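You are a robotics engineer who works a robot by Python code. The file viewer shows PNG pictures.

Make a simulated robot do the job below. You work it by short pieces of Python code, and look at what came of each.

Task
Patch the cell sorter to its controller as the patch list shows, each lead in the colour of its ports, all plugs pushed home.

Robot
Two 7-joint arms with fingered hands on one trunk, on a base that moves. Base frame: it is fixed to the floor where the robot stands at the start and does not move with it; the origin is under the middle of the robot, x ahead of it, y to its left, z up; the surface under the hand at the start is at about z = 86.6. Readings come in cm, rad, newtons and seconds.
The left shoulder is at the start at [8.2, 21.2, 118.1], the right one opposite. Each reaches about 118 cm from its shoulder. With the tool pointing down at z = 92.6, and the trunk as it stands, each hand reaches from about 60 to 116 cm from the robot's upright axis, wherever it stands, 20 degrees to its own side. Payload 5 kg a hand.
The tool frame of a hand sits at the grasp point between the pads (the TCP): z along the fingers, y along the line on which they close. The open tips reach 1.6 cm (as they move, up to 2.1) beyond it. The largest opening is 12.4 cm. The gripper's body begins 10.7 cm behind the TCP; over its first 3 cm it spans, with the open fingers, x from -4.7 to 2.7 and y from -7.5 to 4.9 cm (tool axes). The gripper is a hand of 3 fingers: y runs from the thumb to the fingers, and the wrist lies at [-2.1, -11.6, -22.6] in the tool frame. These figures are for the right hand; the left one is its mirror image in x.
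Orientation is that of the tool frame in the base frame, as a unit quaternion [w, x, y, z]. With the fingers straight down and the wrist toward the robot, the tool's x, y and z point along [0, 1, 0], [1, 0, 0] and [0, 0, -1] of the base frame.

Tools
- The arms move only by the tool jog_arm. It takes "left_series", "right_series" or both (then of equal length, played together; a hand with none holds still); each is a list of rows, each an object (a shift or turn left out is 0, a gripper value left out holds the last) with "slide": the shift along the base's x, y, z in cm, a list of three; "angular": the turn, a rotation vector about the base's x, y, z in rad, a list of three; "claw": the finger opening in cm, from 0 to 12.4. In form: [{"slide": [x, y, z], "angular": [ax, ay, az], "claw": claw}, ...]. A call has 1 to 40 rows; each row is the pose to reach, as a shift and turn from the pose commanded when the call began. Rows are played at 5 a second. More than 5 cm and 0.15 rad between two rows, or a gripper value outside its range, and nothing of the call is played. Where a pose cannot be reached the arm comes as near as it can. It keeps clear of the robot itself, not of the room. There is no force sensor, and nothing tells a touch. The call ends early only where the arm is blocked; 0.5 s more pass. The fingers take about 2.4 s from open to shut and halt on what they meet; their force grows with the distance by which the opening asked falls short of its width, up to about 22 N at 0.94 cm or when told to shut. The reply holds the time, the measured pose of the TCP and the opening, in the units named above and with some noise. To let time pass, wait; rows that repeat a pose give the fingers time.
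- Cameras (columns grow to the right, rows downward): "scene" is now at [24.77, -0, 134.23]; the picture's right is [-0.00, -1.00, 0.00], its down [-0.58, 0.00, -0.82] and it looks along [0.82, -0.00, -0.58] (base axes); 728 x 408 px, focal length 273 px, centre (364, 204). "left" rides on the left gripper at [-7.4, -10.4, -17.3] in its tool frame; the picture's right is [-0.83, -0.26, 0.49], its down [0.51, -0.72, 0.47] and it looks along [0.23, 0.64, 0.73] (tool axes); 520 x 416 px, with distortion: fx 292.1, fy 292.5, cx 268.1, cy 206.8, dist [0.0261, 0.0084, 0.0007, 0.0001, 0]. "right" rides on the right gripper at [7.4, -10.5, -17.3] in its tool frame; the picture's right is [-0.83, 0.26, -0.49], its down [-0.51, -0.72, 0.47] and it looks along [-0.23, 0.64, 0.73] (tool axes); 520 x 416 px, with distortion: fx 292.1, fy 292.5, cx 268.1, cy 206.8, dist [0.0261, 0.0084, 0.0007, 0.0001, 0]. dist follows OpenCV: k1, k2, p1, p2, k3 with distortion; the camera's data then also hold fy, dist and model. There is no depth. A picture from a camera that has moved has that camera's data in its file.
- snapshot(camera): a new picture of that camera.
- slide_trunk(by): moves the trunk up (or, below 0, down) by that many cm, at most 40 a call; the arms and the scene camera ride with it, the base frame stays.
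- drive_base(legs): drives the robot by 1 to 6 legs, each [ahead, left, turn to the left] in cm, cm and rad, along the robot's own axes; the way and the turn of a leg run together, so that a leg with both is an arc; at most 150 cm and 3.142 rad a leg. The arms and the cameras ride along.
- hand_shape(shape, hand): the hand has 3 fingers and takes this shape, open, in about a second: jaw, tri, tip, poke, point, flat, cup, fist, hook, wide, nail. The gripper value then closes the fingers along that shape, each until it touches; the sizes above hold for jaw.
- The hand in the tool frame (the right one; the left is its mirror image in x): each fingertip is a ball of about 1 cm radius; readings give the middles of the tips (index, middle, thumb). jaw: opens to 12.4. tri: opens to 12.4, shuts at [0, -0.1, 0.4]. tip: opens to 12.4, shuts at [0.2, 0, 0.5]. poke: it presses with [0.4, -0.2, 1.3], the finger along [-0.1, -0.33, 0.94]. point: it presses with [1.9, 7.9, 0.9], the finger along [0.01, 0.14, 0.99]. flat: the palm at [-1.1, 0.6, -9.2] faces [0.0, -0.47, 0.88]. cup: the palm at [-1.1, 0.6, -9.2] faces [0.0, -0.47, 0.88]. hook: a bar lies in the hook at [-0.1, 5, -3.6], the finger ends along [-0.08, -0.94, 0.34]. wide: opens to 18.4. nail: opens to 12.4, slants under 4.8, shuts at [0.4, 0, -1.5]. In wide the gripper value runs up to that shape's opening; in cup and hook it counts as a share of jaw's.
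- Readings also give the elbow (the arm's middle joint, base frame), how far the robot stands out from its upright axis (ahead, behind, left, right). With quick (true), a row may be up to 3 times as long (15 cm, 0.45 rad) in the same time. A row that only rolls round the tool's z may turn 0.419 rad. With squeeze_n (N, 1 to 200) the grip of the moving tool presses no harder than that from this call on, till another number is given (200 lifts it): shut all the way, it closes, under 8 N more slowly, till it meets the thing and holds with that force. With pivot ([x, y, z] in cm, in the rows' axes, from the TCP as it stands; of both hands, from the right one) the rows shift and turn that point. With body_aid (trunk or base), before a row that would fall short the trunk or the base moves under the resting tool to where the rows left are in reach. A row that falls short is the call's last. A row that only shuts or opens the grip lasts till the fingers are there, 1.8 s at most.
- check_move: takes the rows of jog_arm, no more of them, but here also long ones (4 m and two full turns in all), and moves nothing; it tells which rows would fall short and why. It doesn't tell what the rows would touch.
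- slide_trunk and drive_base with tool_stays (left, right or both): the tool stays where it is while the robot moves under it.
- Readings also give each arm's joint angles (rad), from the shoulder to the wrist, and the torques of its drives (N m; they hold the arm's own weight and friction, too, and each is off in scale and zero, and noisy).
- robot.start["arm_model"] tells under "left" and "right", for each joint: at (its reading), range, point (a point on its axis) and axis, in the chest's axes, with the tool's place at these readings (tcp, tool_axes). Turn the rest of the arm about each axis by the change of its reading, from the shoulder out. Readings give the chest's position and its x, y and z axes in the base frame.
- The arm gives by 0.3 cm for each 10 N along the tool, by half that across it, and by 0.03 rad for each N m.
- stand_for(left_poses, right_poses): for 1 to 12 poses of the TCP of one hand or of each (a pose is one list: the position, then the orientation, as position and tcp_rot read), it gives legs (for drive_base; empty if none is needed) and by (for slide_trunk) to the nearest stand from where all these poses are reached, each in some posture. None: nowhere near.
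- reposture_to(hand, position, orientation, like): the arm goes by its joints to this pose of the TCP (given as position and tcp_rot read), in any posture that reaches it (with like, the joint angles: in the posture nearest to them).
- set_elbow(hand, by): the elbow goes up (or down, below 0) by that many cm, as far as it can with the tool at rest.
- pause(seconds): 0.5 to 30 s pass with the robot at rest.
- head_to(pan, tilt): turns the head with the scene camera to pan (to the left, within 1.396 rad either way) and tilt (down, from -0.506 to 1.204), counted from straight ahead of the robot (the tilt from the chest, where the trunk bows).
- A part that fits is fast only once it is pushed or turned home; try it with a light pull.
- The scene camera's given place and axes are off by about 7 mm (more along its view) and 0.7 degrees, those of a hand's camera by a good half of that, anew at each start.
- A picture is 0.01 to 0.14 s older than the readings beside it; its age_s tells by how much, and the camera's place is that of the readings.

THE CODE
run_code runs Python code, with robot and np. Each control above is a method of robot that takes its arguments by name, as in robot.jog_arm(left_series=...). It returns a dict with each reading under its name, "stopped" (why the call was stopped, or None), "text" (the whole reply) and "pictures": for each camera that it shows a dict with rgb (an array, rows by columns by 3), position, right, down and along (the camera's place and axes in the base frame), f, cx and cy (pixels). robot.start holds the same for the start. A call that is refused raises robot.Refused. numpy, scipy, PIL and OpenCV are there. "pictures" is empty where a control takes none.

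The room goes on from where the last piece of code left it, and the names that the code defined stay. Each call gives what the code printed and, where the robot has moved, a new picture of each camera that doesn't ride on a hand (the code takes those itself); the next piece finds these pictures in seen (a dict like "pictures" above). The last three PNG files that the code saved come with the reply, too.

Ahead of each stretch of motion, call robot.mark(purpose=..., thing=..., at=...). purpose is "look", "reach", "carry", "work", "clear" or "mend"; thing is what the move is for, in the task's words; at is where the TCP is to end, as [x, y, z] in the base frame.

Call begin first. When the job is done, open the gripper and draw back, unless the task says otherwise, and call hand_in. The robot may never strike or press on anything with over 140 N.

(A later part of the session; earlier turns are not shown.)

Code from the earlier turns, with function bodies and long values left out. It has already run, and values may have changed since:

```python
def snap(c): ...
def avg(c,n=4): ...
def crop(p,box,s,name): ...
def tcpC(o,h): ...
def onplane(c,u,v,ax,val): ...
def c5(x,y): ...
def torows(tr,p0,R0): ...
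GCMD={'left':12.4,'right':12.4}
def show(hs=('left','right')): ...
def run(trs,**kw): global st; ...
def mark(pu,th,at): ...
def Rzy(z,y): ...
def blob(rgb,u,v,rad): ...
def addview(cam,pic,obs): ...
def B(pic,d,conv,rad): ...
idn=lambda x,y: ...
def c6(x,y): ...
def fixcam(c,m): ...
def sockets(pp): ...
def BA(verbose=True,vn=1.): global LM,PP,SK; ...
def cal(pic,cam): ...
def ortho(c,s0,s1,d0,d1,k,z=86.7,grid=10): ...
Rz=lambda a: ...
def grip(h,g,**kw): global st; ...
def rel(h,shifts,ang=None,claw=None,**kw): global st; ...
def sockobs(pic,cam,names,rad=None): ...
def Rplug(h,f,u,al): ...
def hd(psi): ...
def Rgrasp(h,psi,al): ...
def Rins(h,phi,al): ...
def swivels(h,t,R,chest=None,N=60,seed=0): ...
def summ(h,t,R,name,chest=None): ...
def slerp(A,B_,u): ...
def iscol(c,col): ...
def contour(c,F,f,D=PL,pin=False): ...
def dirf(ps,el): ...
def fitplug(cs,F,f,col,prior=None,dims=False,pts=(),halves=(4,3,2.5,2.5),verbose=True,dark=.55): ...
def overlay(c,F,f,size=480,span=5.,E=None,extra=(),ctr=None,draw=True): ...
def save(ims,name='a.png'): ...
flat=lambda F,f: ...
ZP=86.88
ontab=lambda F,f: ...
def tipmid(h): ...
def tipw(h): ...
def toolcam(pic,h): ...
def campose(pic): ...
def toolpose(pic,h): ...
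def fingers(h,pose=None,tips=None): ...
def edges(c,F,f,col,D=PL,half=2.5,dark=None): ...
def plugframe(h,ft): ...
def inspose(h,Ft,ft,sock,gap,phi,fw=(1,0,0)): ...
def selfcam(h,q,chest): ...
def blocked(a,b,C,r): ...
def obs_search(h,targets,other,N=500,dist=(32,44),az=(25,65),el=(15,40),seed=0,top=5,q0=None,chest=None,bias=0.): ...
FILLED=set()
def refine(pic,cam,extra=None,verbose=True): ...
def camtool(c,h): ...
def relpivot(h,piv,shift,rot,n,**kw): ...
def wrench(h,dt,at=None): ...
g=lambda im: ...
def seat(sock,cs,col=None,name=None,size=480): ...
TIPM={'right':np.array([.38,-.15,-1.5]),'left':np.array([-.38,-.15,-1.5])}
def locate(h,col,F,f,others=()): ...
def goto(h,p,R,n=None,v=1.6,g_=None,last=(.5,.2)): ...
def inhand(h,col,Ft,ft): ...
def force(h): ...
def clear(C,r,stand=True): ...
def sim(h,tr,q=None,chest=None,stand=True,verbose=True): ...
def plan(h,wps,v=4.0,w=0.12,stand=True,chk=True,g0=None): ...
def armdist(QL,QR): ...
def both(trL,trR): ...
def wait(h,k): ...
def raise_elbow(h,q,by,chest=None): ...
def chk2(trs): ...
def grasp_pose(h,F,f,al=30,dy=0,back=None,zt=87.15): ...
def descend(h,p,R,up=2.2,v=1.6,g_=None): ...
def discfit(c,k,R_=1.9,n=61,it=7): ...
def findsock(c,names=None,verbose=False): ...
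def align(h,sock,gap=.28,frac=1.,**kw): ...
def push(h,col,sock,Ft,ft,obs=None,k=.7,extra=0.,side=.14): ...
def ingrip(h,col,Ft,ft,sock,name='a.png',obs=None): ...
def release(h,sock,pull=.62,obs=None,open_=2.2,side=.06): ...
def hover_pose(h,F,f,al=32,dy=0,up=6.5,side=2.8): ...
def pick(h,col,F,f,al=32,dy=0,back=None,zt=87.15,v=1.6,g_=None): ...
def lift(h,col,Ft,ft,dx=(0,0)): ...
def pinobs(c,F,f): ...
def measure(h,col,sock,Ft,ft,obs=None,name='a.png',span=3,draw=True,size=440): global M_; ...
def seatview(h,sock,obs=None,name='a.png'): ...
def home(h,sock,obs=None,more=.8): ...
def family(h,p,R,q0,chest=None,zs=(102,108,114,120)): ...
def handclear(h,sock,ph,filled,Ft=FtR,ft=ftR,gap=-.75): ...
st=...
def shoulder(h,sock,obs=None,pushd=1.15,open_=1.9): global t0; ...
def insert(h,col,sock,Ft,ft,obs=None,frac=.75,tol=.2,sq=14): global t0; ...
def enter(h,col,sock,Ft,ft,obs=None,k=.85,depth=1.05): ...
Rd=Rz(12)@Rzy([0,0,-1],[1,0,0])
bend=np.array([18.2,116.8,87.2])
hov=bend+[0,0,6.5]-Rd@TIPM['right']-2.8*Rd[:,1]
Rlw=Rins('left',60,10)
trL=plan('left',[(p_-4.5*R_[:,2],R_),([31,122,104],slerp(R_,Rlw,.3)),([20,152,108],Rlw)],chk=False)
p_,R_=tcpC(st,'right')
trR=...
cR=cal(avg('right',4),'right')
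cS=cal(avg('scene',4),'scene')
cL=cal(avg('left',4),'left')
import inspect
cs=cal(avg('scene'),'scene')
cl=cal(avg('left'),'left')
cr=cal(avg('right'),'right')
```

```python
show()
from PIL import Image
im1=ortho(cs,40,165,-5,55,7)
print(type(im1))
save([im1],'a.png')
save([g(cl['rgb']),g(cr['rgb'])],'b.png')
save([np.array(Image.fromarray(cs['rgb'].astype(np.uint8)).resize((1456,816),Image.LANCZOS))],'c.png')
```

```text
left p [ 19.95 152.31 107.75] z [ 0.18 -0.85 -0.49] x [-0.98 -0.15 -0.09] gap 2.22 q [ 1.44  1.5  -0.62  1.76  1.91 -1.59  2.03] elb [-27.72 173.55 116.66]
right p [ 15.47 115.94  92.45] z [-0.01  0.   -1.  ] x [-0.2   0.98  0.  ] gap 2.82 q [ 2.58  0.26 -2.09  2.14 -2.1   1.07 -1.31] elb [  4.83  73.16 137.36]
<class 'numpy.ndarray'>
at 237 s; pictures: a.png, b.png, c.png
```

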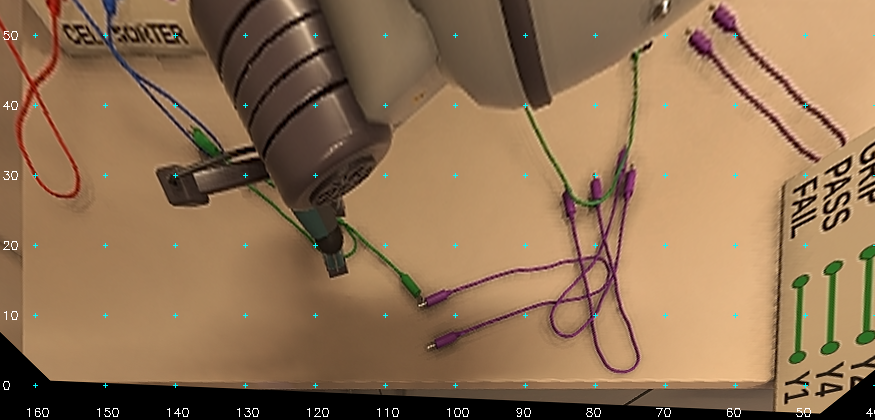

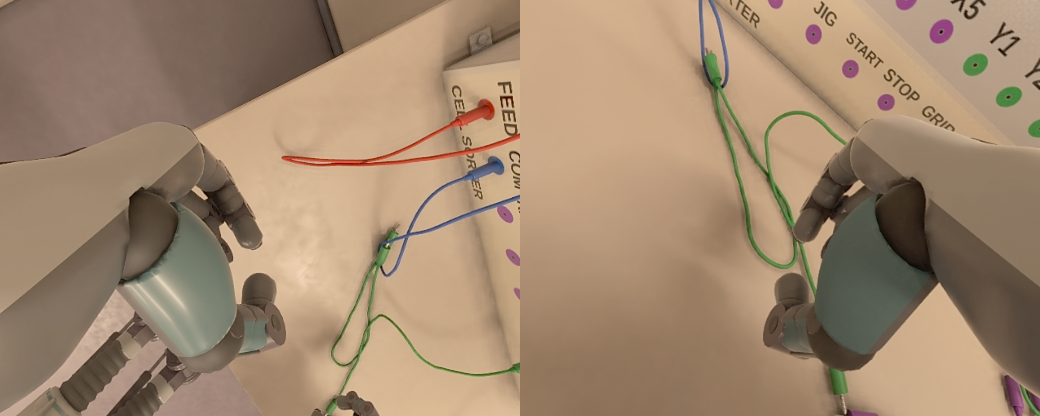

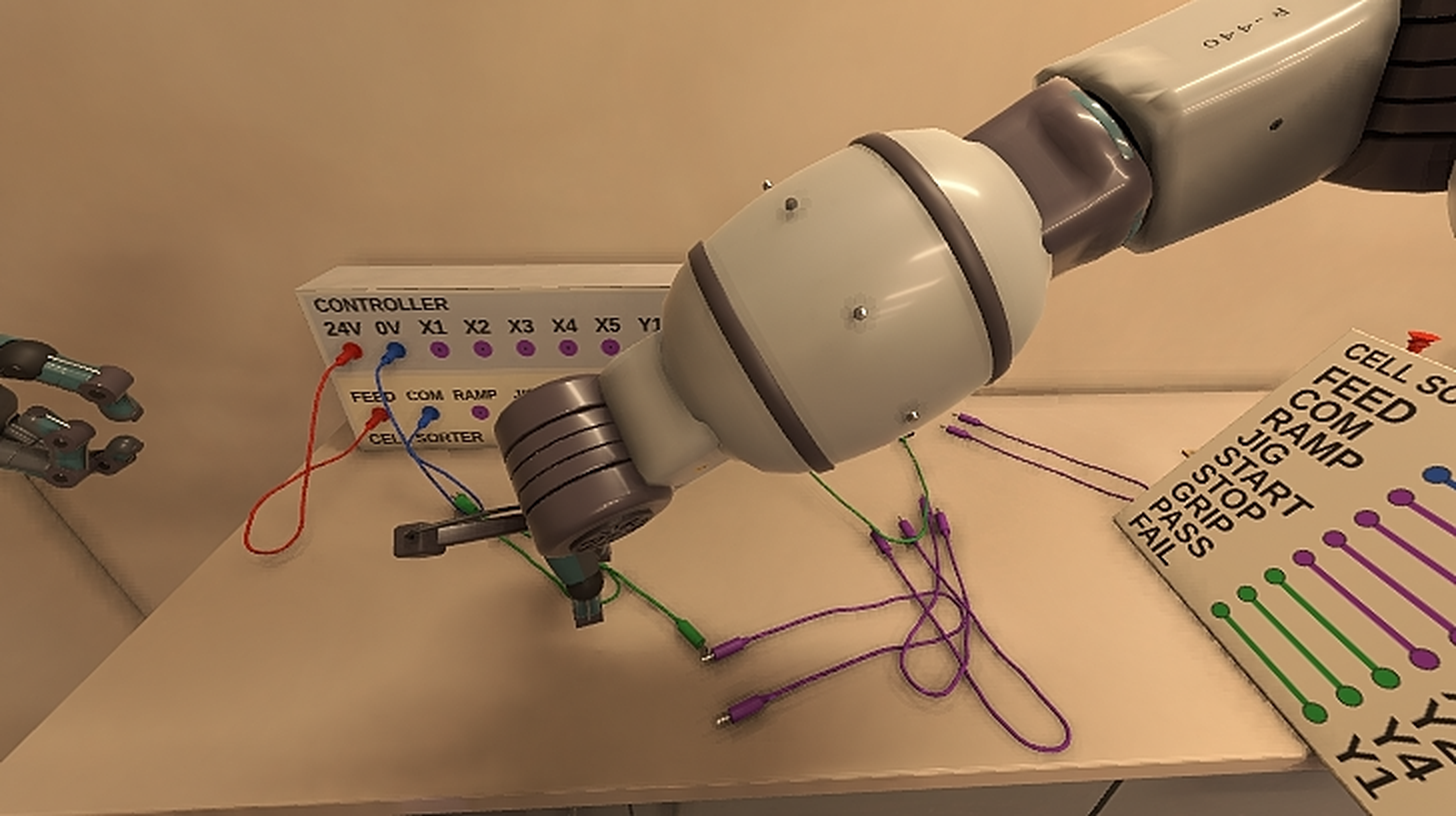

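```python
a=crop(cr,(140,0,380,300),3,'a.png')
b=crop(cl,(290,140,520,416),3,'b.png')
save([ortho(cr,100,145,5,45,16,z=86.5,grid=5)],'c.png')
print(Rd, GCMD)
```

```text
[[-0.21  0.98  0.  ]
 [ 0.98  0.21  0.  ]
 [ 0.    0.   -1.  ]] {'left': 2.2, 'right': 2.8}
at 237 s; pictures: a.png, b.png, c.png
```

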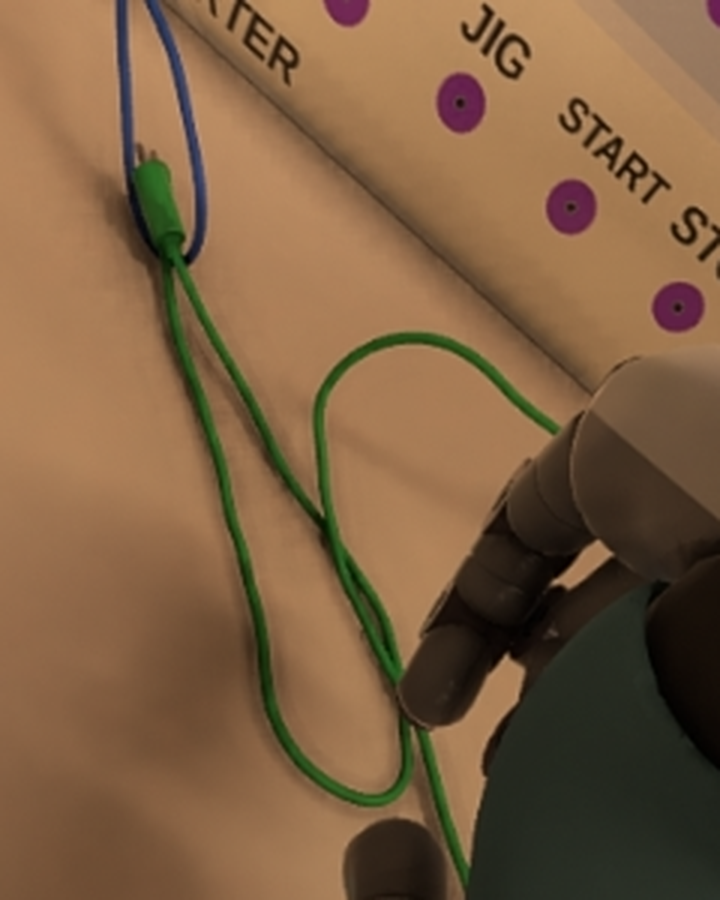

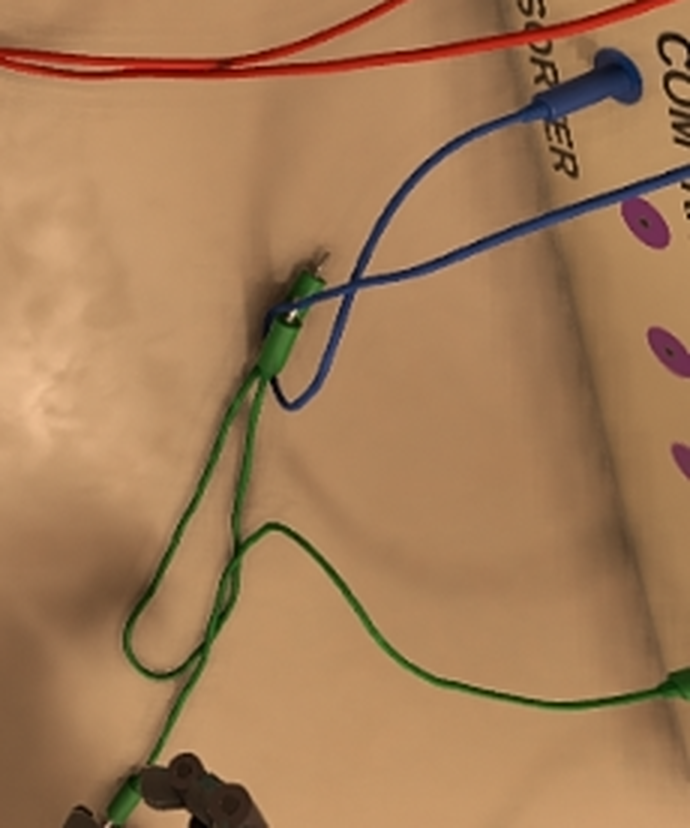

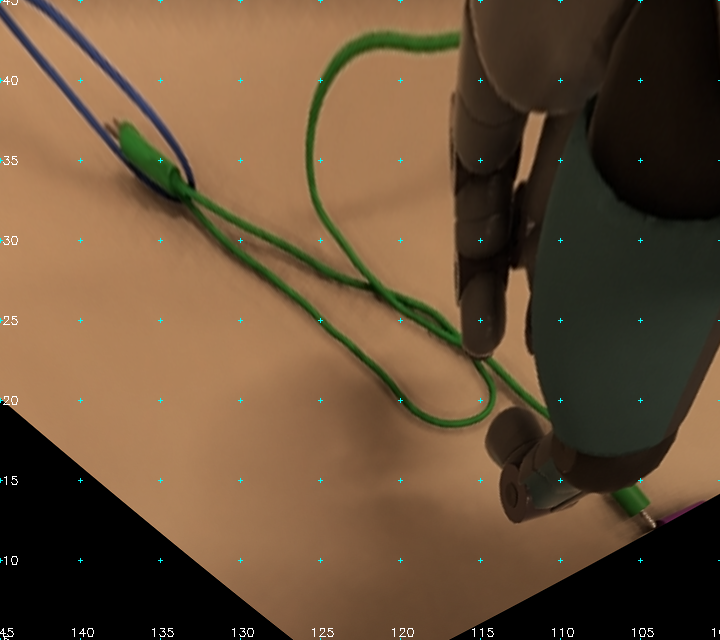

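```python
bend=np.array([18.35,117.0,87.2])
pg=bend-Rd@TIPM['right']
print(pg)
mark('reach','green lead (its bend)',pg)
tr=plan('right',[(pg+[0,0,2.0],Rd,2.8),(pg,Rd,2.8)],v=2.0)
run({'right':tr})
grip('right',0.0,squeeze_n=8)
show(('right',))
cl=cal(avg('left'),'left'); cr=cal(avg('right'),'right')
crop(cr,(140,100,400,380),3,'a.png')
crop(cl,(290,140,520,416),3,'b.png')
```

```text
[ 18.58 116.66  85.7 ]
right rows 4 err 0.000 lim 0.42 q [ 2.47  0.22 -2.15  2.04 -2.22  1.04 -1.28] elbow [  7.  75. 132.] {'table': (1.0, 3, 'tIP')}
  check: every row is in reach
right miss [ 0.21 -0.12  0.08] rot [-0.13 -0.09 -0.14]
right p [ 18.79 116.54  85.78] z [ 0. -0. -1.] x [-0.21  0.98 -0.  ] gap 2.83 q [ 2.47  0.21 -2.15  2.04 -2.22  1.04 -1.27] elb [  7.22  75.27 132.55]
gap 0.0 [[0.54, 0.62, -1.41], [-1.29, -0.49, -5.71], [0.15, -1.04, -1.48]] None
right p [ 18.79 116.54  85.79] z [ 0.  0. -1.] x [-0.21  0.98  0.  ] gap 0.0 q [ 2.47  0.21 -2.15  2.04 -2.23  1.03 -1.28] elb [  6.82  74.79 132.53]
at 240 s; pictures: scene, a.png, b.png
```

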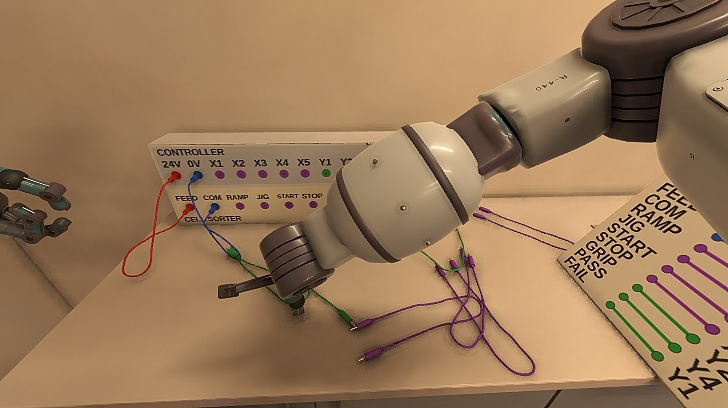

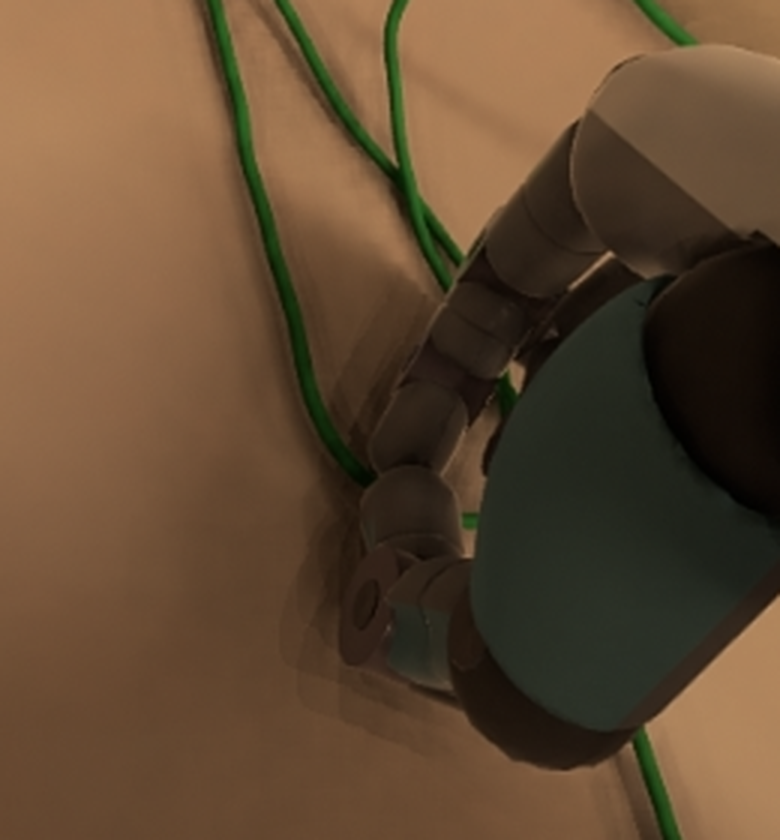

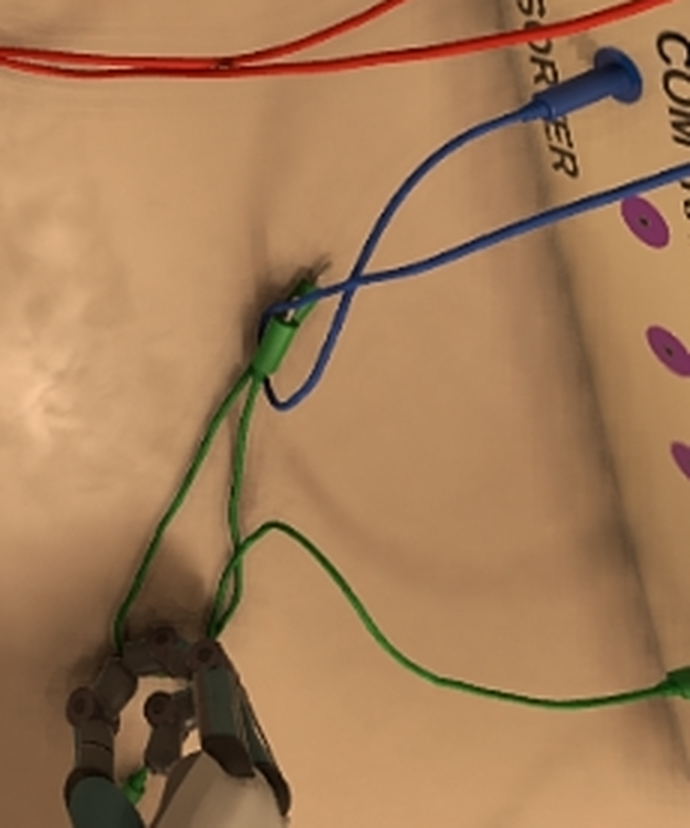

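```python
p_,R_=tcpC(st,'right')
tgt=np.array([12.5,114.0,85.72])
mark('carry','green lead (drawn out of the blue loop)',tgt)
tr=plan('right',[(tgt,Rd)],v=1.6)
run({'right':tr})
show(('right',))
cl=cal(avg('left'),'left'); cr=cal(avg('right'),'right')
crop(cr,(100,0,400,380),2.5,'a.png')
crop(cl,(290,140,520,416),3,'b.png')
```

```text
right rows 5 err 0.000 lim 0.30 q [ 2.48  0.26 -2.16  2.21 -2.29  1.12 -1.17] elbow [  6.  73. 133.] {'table': (1.0, 4, 'tIP')}
  check: every row is in reach
right miss [-0.12 -0.07 -0.05] rot [ 0.07 -0.25 -0.25]
right p [ 12.38 113.93  85.67] z [ 0.  0. -1.] x [-0.2   0.98  0.  ] gap 0.0 q [ 2.47  0.26 -2.16  2.21 -2.3   1.13 -1.16] elb [  6.67  73.22 132.89]
right p [ 12.38 113.93  85.67] z [ 0.  0. -1.] x [-0.2   0.98  0.  ] gap 0.0 q [ 2.47  0.26 -2.16  2.21 -2.3   1.13 -1.16] elb [  6.67  73.22 132.89]
Traceback (most recent call last):
  File "code107", line 8, in <module>
    crop(cr,(100,0,400,380),2.5,'a.png')
    ~~~~^^^^^^^^^^^^^^^^^^^^^^^^^^^^^^^^
  File "code7", line 8, in crop
    im=Image.fromarray(p['rgb']).crop(box); im.resize((im.width*s,im.height*s),Image.LANCZOS).save(name)
                                            ~~~~~~~~~^^^^^^^^^^^^^^^^^^^^^^^^^^^^^^^^^^^^^^^^
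TypeError: 'float' object cannot be interpreted as an integer
at 242 s; pictures: scene
```

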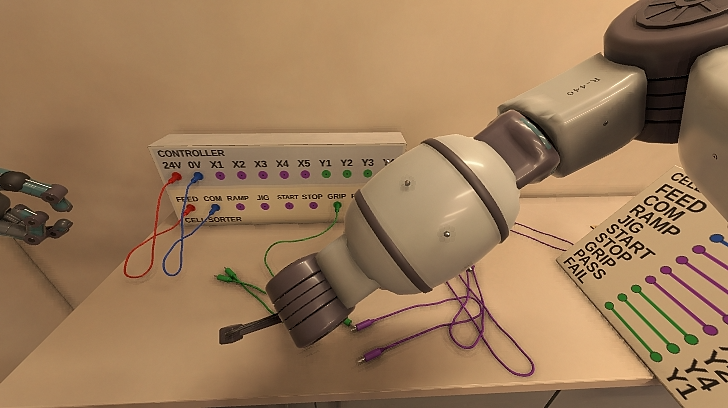

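```python
cs=cal(avg('scene'),'scene')
crop(cr,(100,0,400,380),3,'a.png')
crop(cl,(290,140,520,416),3,'b.png')
save([ortho(cr,100,145,5,45,16,z=86.7,grid=5)],'c.png')
```

```text
at 244 s; pictures: a.png, b.png, c.png
```

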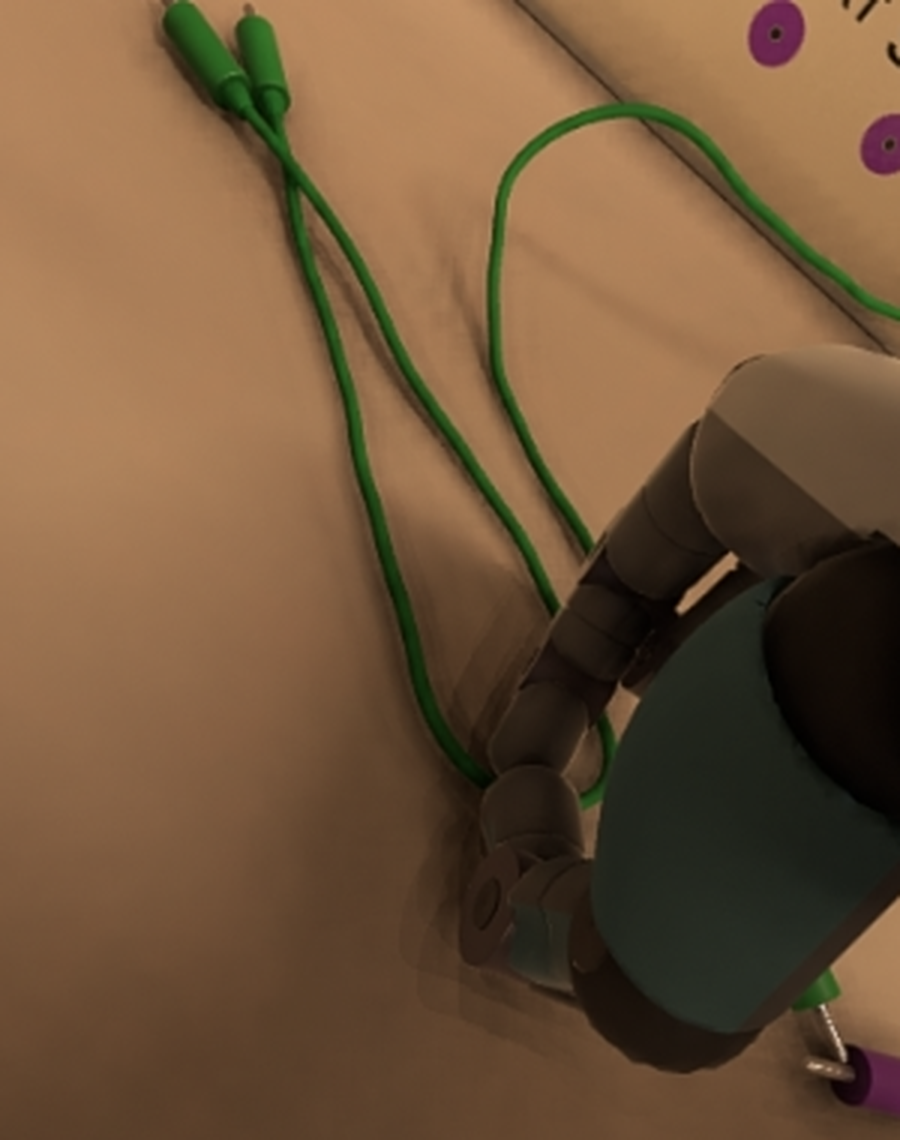

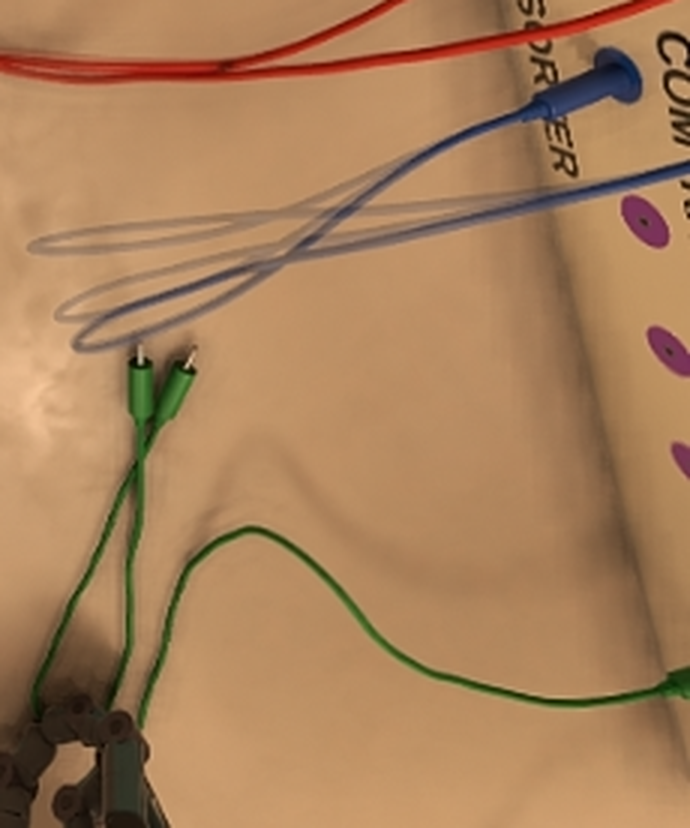

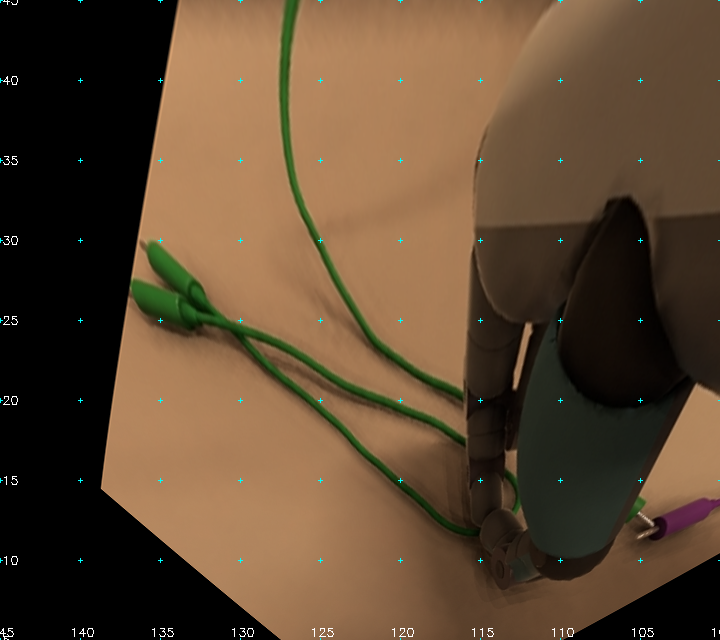

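```python
cl=cal(avg('left'),'left'); cr=cal(avg('right'),'right')
def rays(c,u,v): return onplane(c,u,v,2,ZP)
# pixel picks in left camera
for nm,(u,v) in dict(t_pin=(141,346),t_F=(141,361),t_rear=(141,408),b_pin=(195,347),b_F=(187,363),b_rear=(167,405)).items():
    print(nm,rays(cl,290+u/3,140+v/3))
crop(cl,(320,240,380,310),10,'a.png')
crop(cr,(140,0,220,70),10,'b.png')
save([ortho(cl,124,142,18,34,40,z=ZP,grid=2)],'c.png')
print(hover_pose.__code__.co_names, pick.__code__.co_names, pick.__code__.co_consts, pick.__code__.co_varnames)
import dis
```

```text
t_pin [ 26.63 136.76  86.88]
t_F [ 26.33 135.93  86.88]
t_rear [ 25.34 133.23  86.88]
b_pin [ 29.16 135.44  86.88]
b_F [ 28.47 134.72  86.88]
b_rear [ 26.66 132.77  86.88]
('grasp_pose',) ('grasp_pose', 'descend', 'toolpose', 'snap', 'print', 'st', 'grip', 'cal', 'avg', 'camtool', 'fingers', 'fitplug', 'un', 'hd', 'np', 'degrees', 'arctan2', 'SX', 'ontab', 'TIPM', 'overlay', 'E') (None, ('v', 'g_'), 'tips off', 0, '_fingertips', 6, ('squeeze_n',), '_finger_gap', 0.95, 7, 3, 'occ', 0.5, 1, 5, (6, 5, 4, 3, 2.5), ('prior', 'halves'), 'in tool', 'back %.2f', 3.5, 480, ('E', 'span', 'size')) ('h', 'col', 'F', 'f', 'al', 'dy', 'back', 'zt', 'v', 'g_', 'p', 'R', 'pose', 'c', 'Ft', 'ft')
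at 244 s; pictures: a.png, b.png, c.png
```

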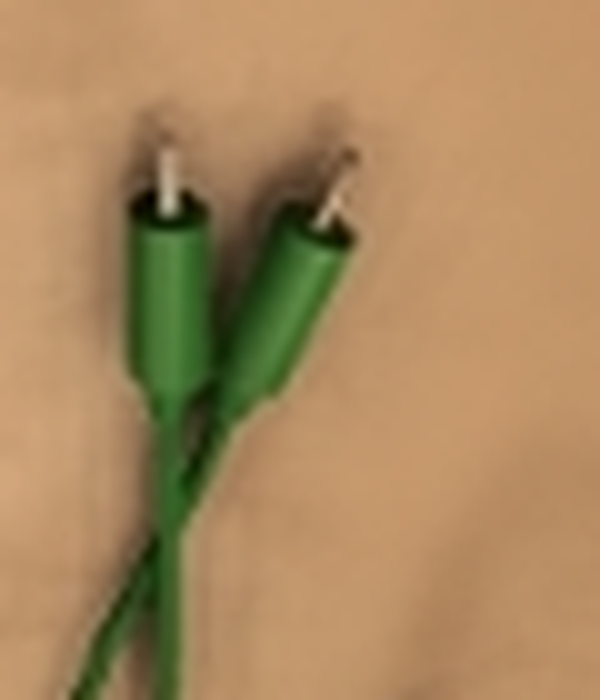

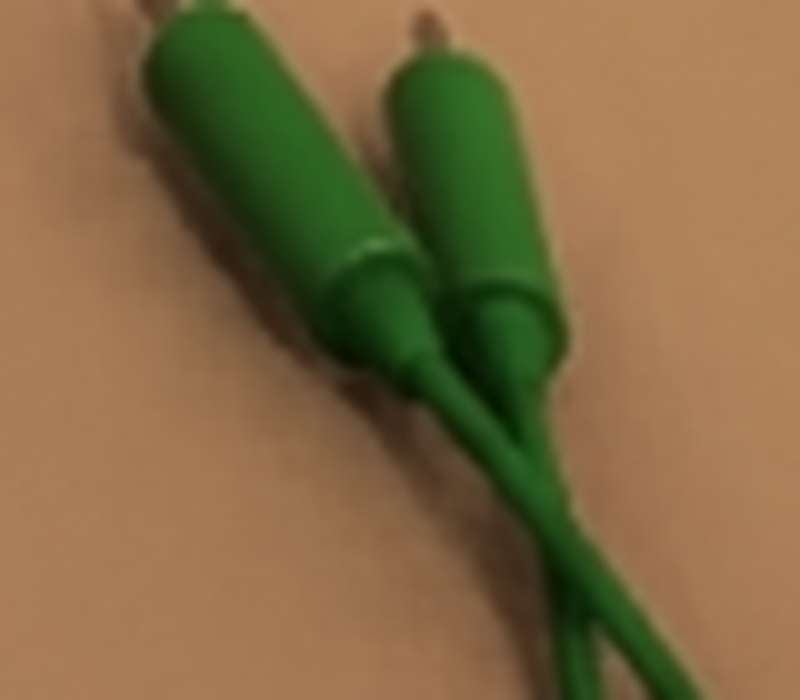

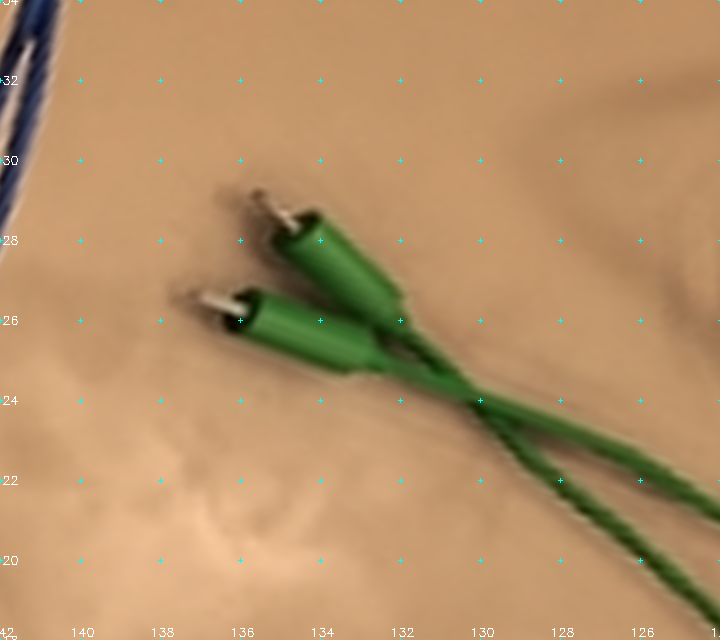

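```python
F=np.array([26.25,135.95,ZP]); f=hd(70)
F2=np.array([28.35,134.65,ZP]); f2=hd(47)
hov,Rr=hover_pose('right',F,f)
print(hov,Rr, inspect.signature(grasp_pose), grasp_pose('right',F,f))
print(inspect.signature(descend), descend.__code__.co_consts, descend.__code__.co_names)
p_,R_=tcpC(st,'right')
tr=plan('right',[(p_+[0,0,0.5],Rd,1.6),(p_+[1,1,4.5],Rd,2.4),(hov,Rr,3.8)])
for ph in (0,10,15,20,25,30,40,55,70,85):
    print(ph,handclear('right','PASS',ph,FILLED))
```

```text
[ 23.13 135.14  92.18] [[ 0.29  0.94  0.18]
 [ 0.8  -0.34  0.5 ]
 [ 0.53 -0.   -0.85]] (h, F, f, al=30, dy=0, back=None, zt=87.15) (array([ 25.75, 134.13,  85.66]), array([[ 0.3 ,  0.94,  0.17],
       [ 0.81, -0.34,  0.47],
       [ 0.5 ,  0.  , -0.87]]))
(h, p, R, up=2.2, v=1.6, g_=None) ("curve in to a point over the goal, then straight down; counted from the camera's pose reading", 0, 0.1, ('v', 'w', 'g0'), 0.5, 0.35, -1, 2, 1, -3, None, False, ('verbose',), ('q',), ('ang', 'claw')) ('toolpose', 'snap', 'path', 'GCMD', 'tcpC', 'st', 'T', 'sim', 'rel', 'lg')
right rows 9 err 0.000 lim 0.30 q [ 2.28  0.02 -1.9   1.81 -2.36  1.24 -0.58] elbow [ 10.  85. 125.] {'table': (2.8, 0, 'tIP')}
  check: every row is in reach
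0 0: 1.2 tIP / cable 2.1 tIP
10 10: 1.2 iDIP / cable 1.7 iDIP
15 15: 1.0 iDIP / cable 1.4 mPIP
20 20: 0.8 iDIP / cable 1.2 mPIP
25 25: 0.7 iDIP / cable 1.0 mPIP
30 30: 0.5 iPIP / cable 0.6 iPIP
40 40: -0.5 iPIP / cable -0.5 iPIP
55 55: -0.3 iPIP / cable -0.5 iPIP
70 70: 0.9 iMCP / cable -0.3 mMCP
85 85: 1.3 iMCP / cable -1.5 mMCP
at 244 s; pictures: scene
```

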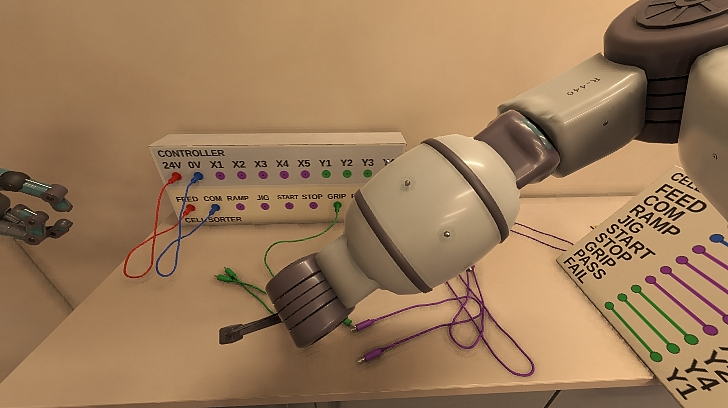

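```python
hv=hov+2.5*f
mark('reach','green lead plug (for PASS)',grasp_pose('right',F,f,al=32)[0])
tr=plan('right',[(p_+[0.1,0,0.6],Rd,1.4),(p_+[1,1,4.5],Rd,2.6),(hv,Rr,3.8)])
run({'right':tr})
print(st['right_fingertips'])
cl=cal(avg('left'),'left'); cr=cal(avg('right'),'right')
Fa,fa=fitplug([cr,cl],F,f,'green',prior=ontab,halves=(3,2.5,2.5))[:2]
Fb,fb=fitplug([cr,cl],F2,f2,'green',prior=ontab,halves=(3,2.5,2.5))[:2]
save([overlay(cr,Fa,fa),overlay(cr,Fb,fb)],'a.png')
save([overlay(cl,Fa,fa),overlay(cl,Fb,fb)],'b.png')
save([ortho(cr,124,142,18,34,40,z=ZP,grid=2)],'c.png')
```

```text
right rows 10 err 0.000 lim 0.30 q [ 2.28 -0.03 -1.9   1.75 -2.34  1.23 -0.6 ] elbow [ 10.  87. 125.] {'table': (2.5, 0, 'tIP')}
  check: every row is in reach
right miss [ 0.17  0.15 -0.31] rot [-0.26  0.26  0.02]
right p [ 24.16 137.64  91.87] z [ 0.18  0.49 -0.85] x [0.29 0.8  0.53] gap 3.66 q [ 2.28 -0.03 -1.89  1.74 -2.33  1.23 -0.61] elb [  9.91  86.96 124.47]
[[0.45, 2.79, -1.5], [-1.24, -0.36, -5.65], [0.32, -2.97, -1.64]]
F [ 26.37 136.03  86.83] psi 71.3 el 0.5 sd [0.02 0.02 0.04] [0.86 0.69] n [18, 24] off [-0.06 -0.13] rms 0.78 
F [ 28.46 134.77  86.87] psi 45.0 el 0.3 sd [0.02 0.03 0.02] [1.35 0.59] n [8, 24] off [0.21 0.18] rms 1.11
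at 246 s; pictures: scene, a.png, b.png, c.png
```

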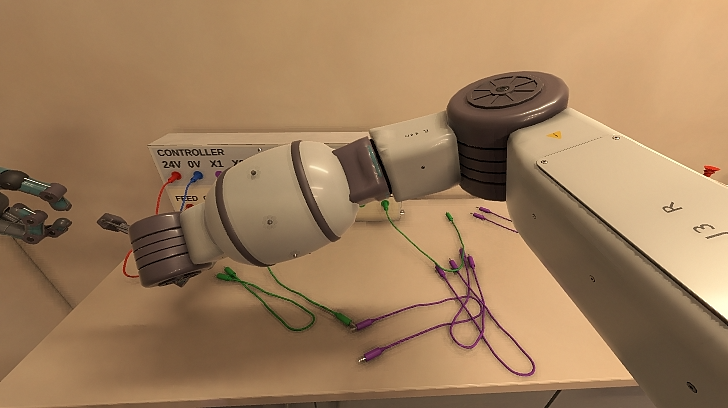

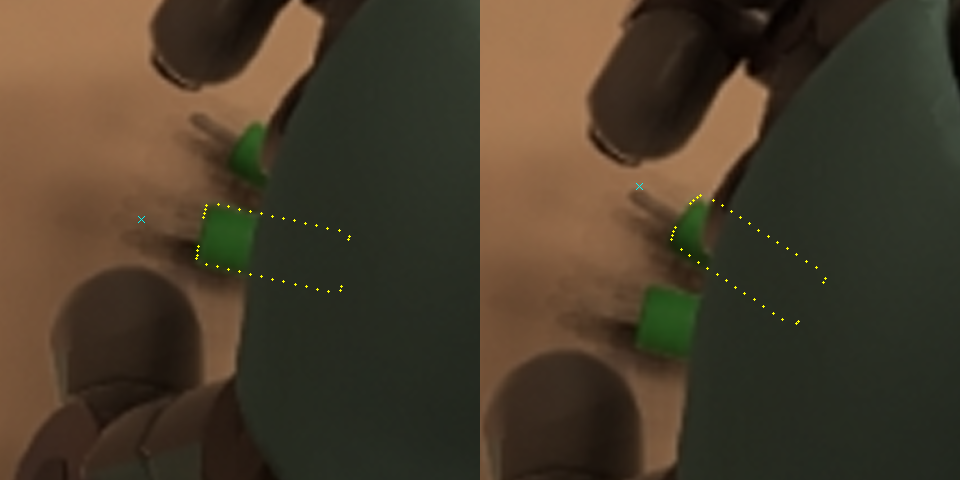

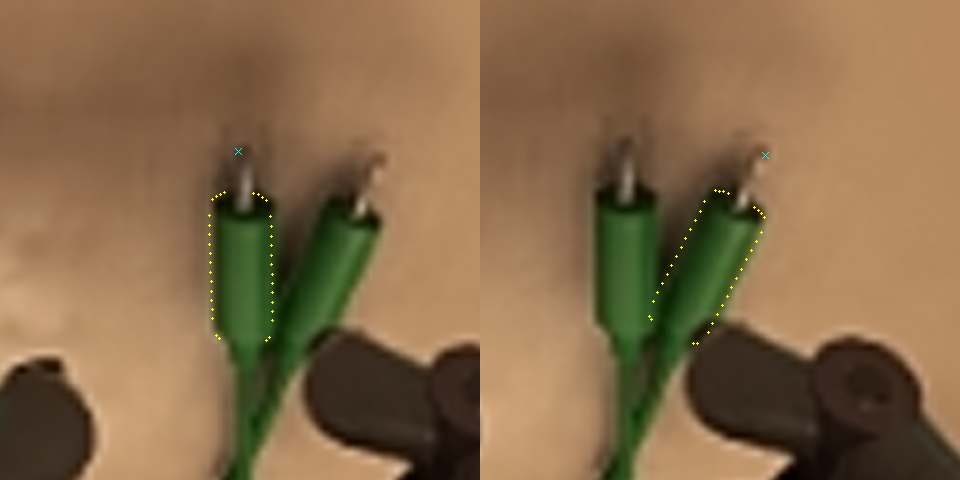

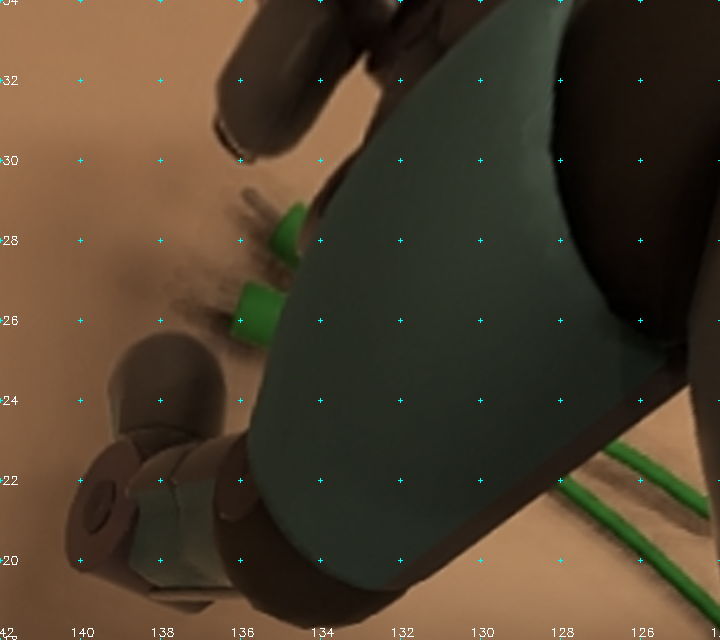

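```python
F=np.array([26.37,136.03,ZP]); f=hd(71)
pG,RG=grasp_pose('right',F,f,al=32)
def tcp_idx(xy,gap,z=87.27): return np.array([xy[0],xy[1],z])-RG@np.array([0.45,gap/2+0.93,-1.5])
wps=[(tcp_idx((28.45,137.1),3.7,88.8),RG,3.8),(tcp_idx((28.45,137.1),3.7),RG,3.8),(tcp_idx((28.6,136.1),3.7),RG,3.8),(tcp_idx((29.6,134.9),3.7),RG,3.8),(tcp_idx((28.2,134.3),3.3),RG,3.3),(pG+[0,0,0.1],RG,2.5)]
for w in wps: print(w[0])
trs=plan('right',wps,v=1.0)
run({'right':trs})
print(st['right_fingertips'])
cl=cal(avg('left'),'left'); cr=cal(avg('right'),'right')
save([overlay(cr,F,f,span=6),overlay(cl,F,f,span=6)],'a.png')
```

```text
[ 25.96 138.4   87.29]
[ 25.96 138.4   85.76]
[ 26.11 137.4   85.76]
[ 27.11 136.2   85.76]
[ 25.9  135.53  85.76]
[ 25.92 134.25  85.78]
right rows 13 err 0.000 lim 0.35 q [ 2.21  0.03 -1.97  1.74 -2.45  1.16 -0.58] elbow [ 10.  84. 121.] {'table': (0.7, 6, 'tIP')}
  check: every row is in reach
right miss [-0.16 -0.12  0.15] rot [ 0.23 -0.21  0.17]
right p [ 25.76 134.13  85.93] z [ 0.17  0.5  -0.85] x [0.27 0.8  0.53] gap 2.29 q [ 2.11  0.07 -1.87  1.75 -2.5   1.23 -0.67] elb [ 10.21  82.74 116.94]
[[0.52, 1.99, -1.68], [-1.17, -0.48, -6.46], [0.27, -2.04, -1.67]]
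at 249 s; pictures: scene, a.png
```

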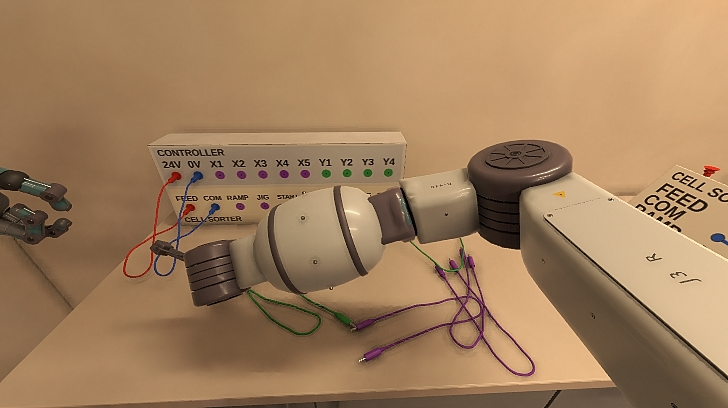

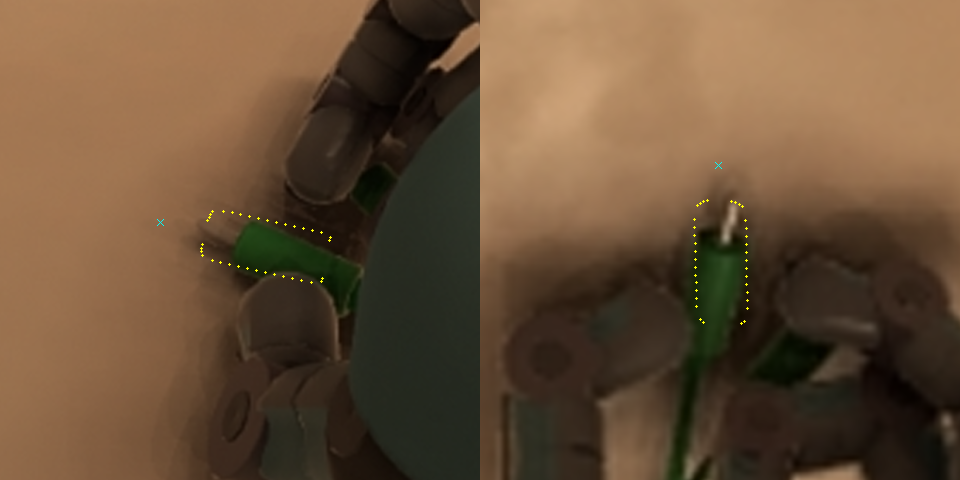

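```python
Fa,fa=fitplug([cr,cl],F-0.95*f,hd(63),'green',prior=ontab,halves=(3,2.5,2.5))[:2]
from copy import deepcopy
cr2=dict(cr); cr2['rgb']=g(cr['rgb']); cl2=dict(cl); cl2['rgb']=g(cl['rgb'])
save([overlay(cr2,Fa,fa,span=6),overlay(cl2,Fa,fa,span=6)],'a.png')
save([ortho(cl2,124,142,18,34,40,z=ZP,grid=2)],'b.png')
save([ortho(cr2,124,142,18,34,40,z=ZP,grid=2)],'c.png')
```

```text
F [ 26.1  135.22  86.85] psi 60.5 el 0.6 sd [0.02 0.01 0.03] [0.62 0.69] n [23, 31] off [-0.45 -0.1 ] rms 1.11
at 249 s; pictures: a.png, b.png, c.png
```

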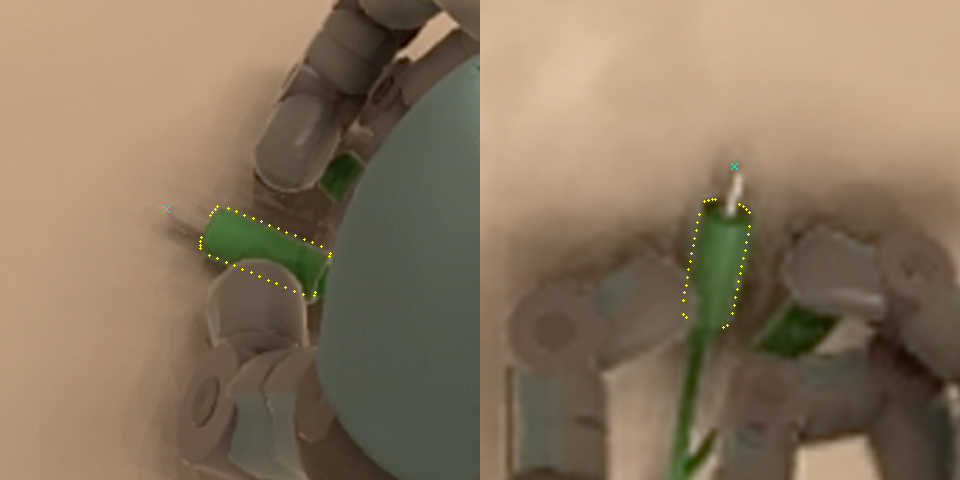

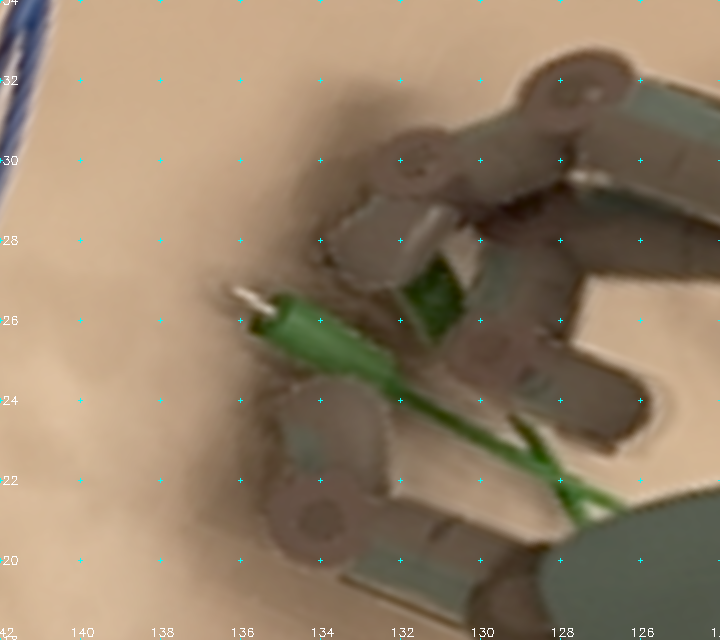

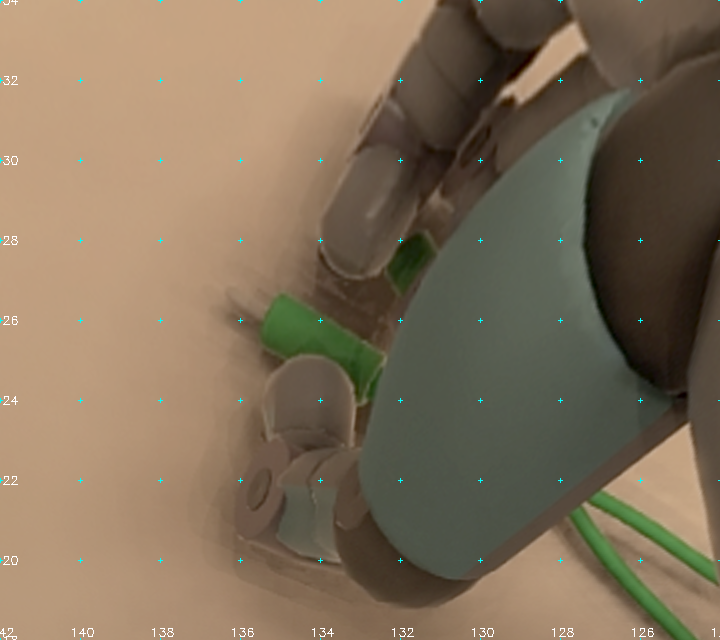

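```python
F,f=Fa-0.12*fa,hd(61.5)
pG,RG=grasp_pose('right',F,f,al=32)
print(pG)
trs=plan('right',[(pG+[0,0,0.03],RG,2.2)],v=0.7)
run({'right':trs})
cl=cal(avg('left'),'left'); cr=cal(avg('right'),'right')
Fa,fa=fitplug([cr,cl],F,f,'green',prior=ontab,halves=(3,2.5,2.5))[:2]
pp,RR=toolpose(snap('right'),'right')
tm=pp+RR@TIPM['right']; print('tips',tm,'back',(Fa-tm)@fa, 'side',np.cross(fa,tm-Fa)[2])
cr2=dict(cr); cr2['rgb']=g(cr['rgb']); cl2=dict(cl); cl2['rgb']=g(cl['rgb'])
save([overlay(cr2,Fa,fa,span=6),overlay(cl2,Fa,fa,span=6)],'a.png')
```

```text
[ 25.3  133.44  85.68]
right rows 2 err 0.000 lim 0.36 q [ 2.1   0.03 -1.86  1.75 -2.49  1.39 -0.55] elbow [ 10.  84. 116.] {'table': (0.7, 1, 'tIP')}
  check: every row is in reach
right miss [-0.03 -0.08  0.16] rot [ 0.04 -0.03 -0.24]
right p [ 25.27 133.36  85.87] z [ 0.26  0.47 -0.85] x [0.41 0.74 0.53] gap 2.12 q [ 2.1   0.02 -1.85  1.75 -2.49  1.39 -0.56] elb [ 10.17  84.3  116.26]
F [ 26.92 137.42  86.88] psi 68.4 el -0.2 sd [1.52 2.79 0.02] [1.89 0.59] n [3, 11] off [-0.61 -0.37] rms 1.58 
tips [ 24.87 133.06  87.47] back 4.810776793570951 side 0.2999593924152284
at 251 s; pictures: scene, a.png
```

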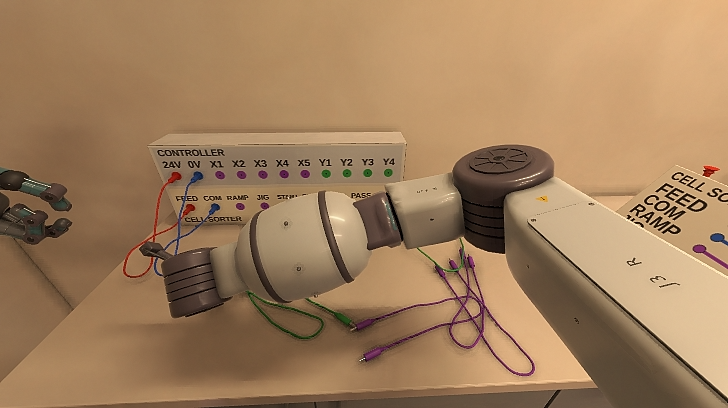

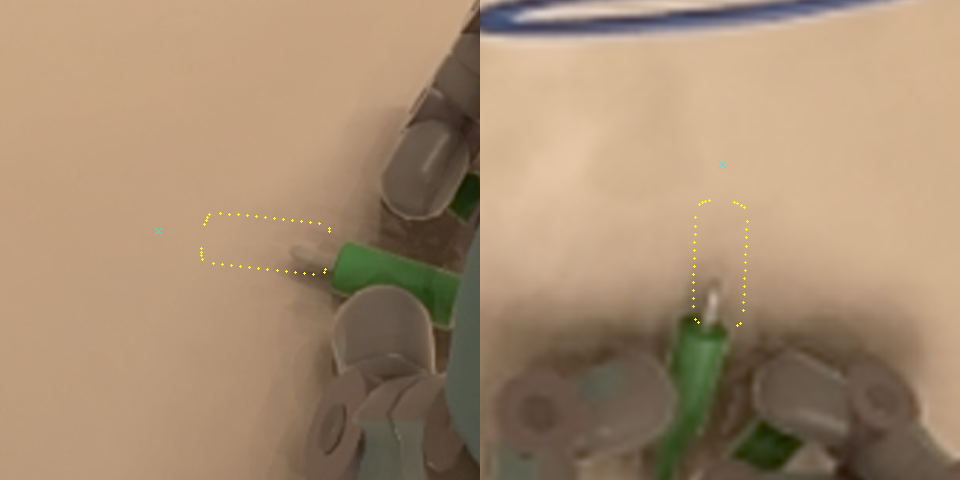

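```python
Fa,fa=fitplug([cr,cl],F-0.8*f,hd(58),'green',prior=ontab,halves=(4,3,2.5,2.5))[:2]
print('tips',tm,'back',(Fa-tm)@fa, 'side',np.cross(fa,tm-Fa)[2])
save([overlay(cr2,Fa,fa,span=6),overlay(cl2,Fa,fa,span=6)],'a.png')
```

```text
F [ 25.38 134.49  86.86] psi 60.1 el 0.3 sd [0.02 0.02 0.02] [0.86 0.59] n [13, 29] off [-0.55 -0.31] rms 1.14 
tips [ 24.87 133.06  87.47] back 1.4917316204204283 side -0.2678282912161793
at 251 s; pictures: a.png
```

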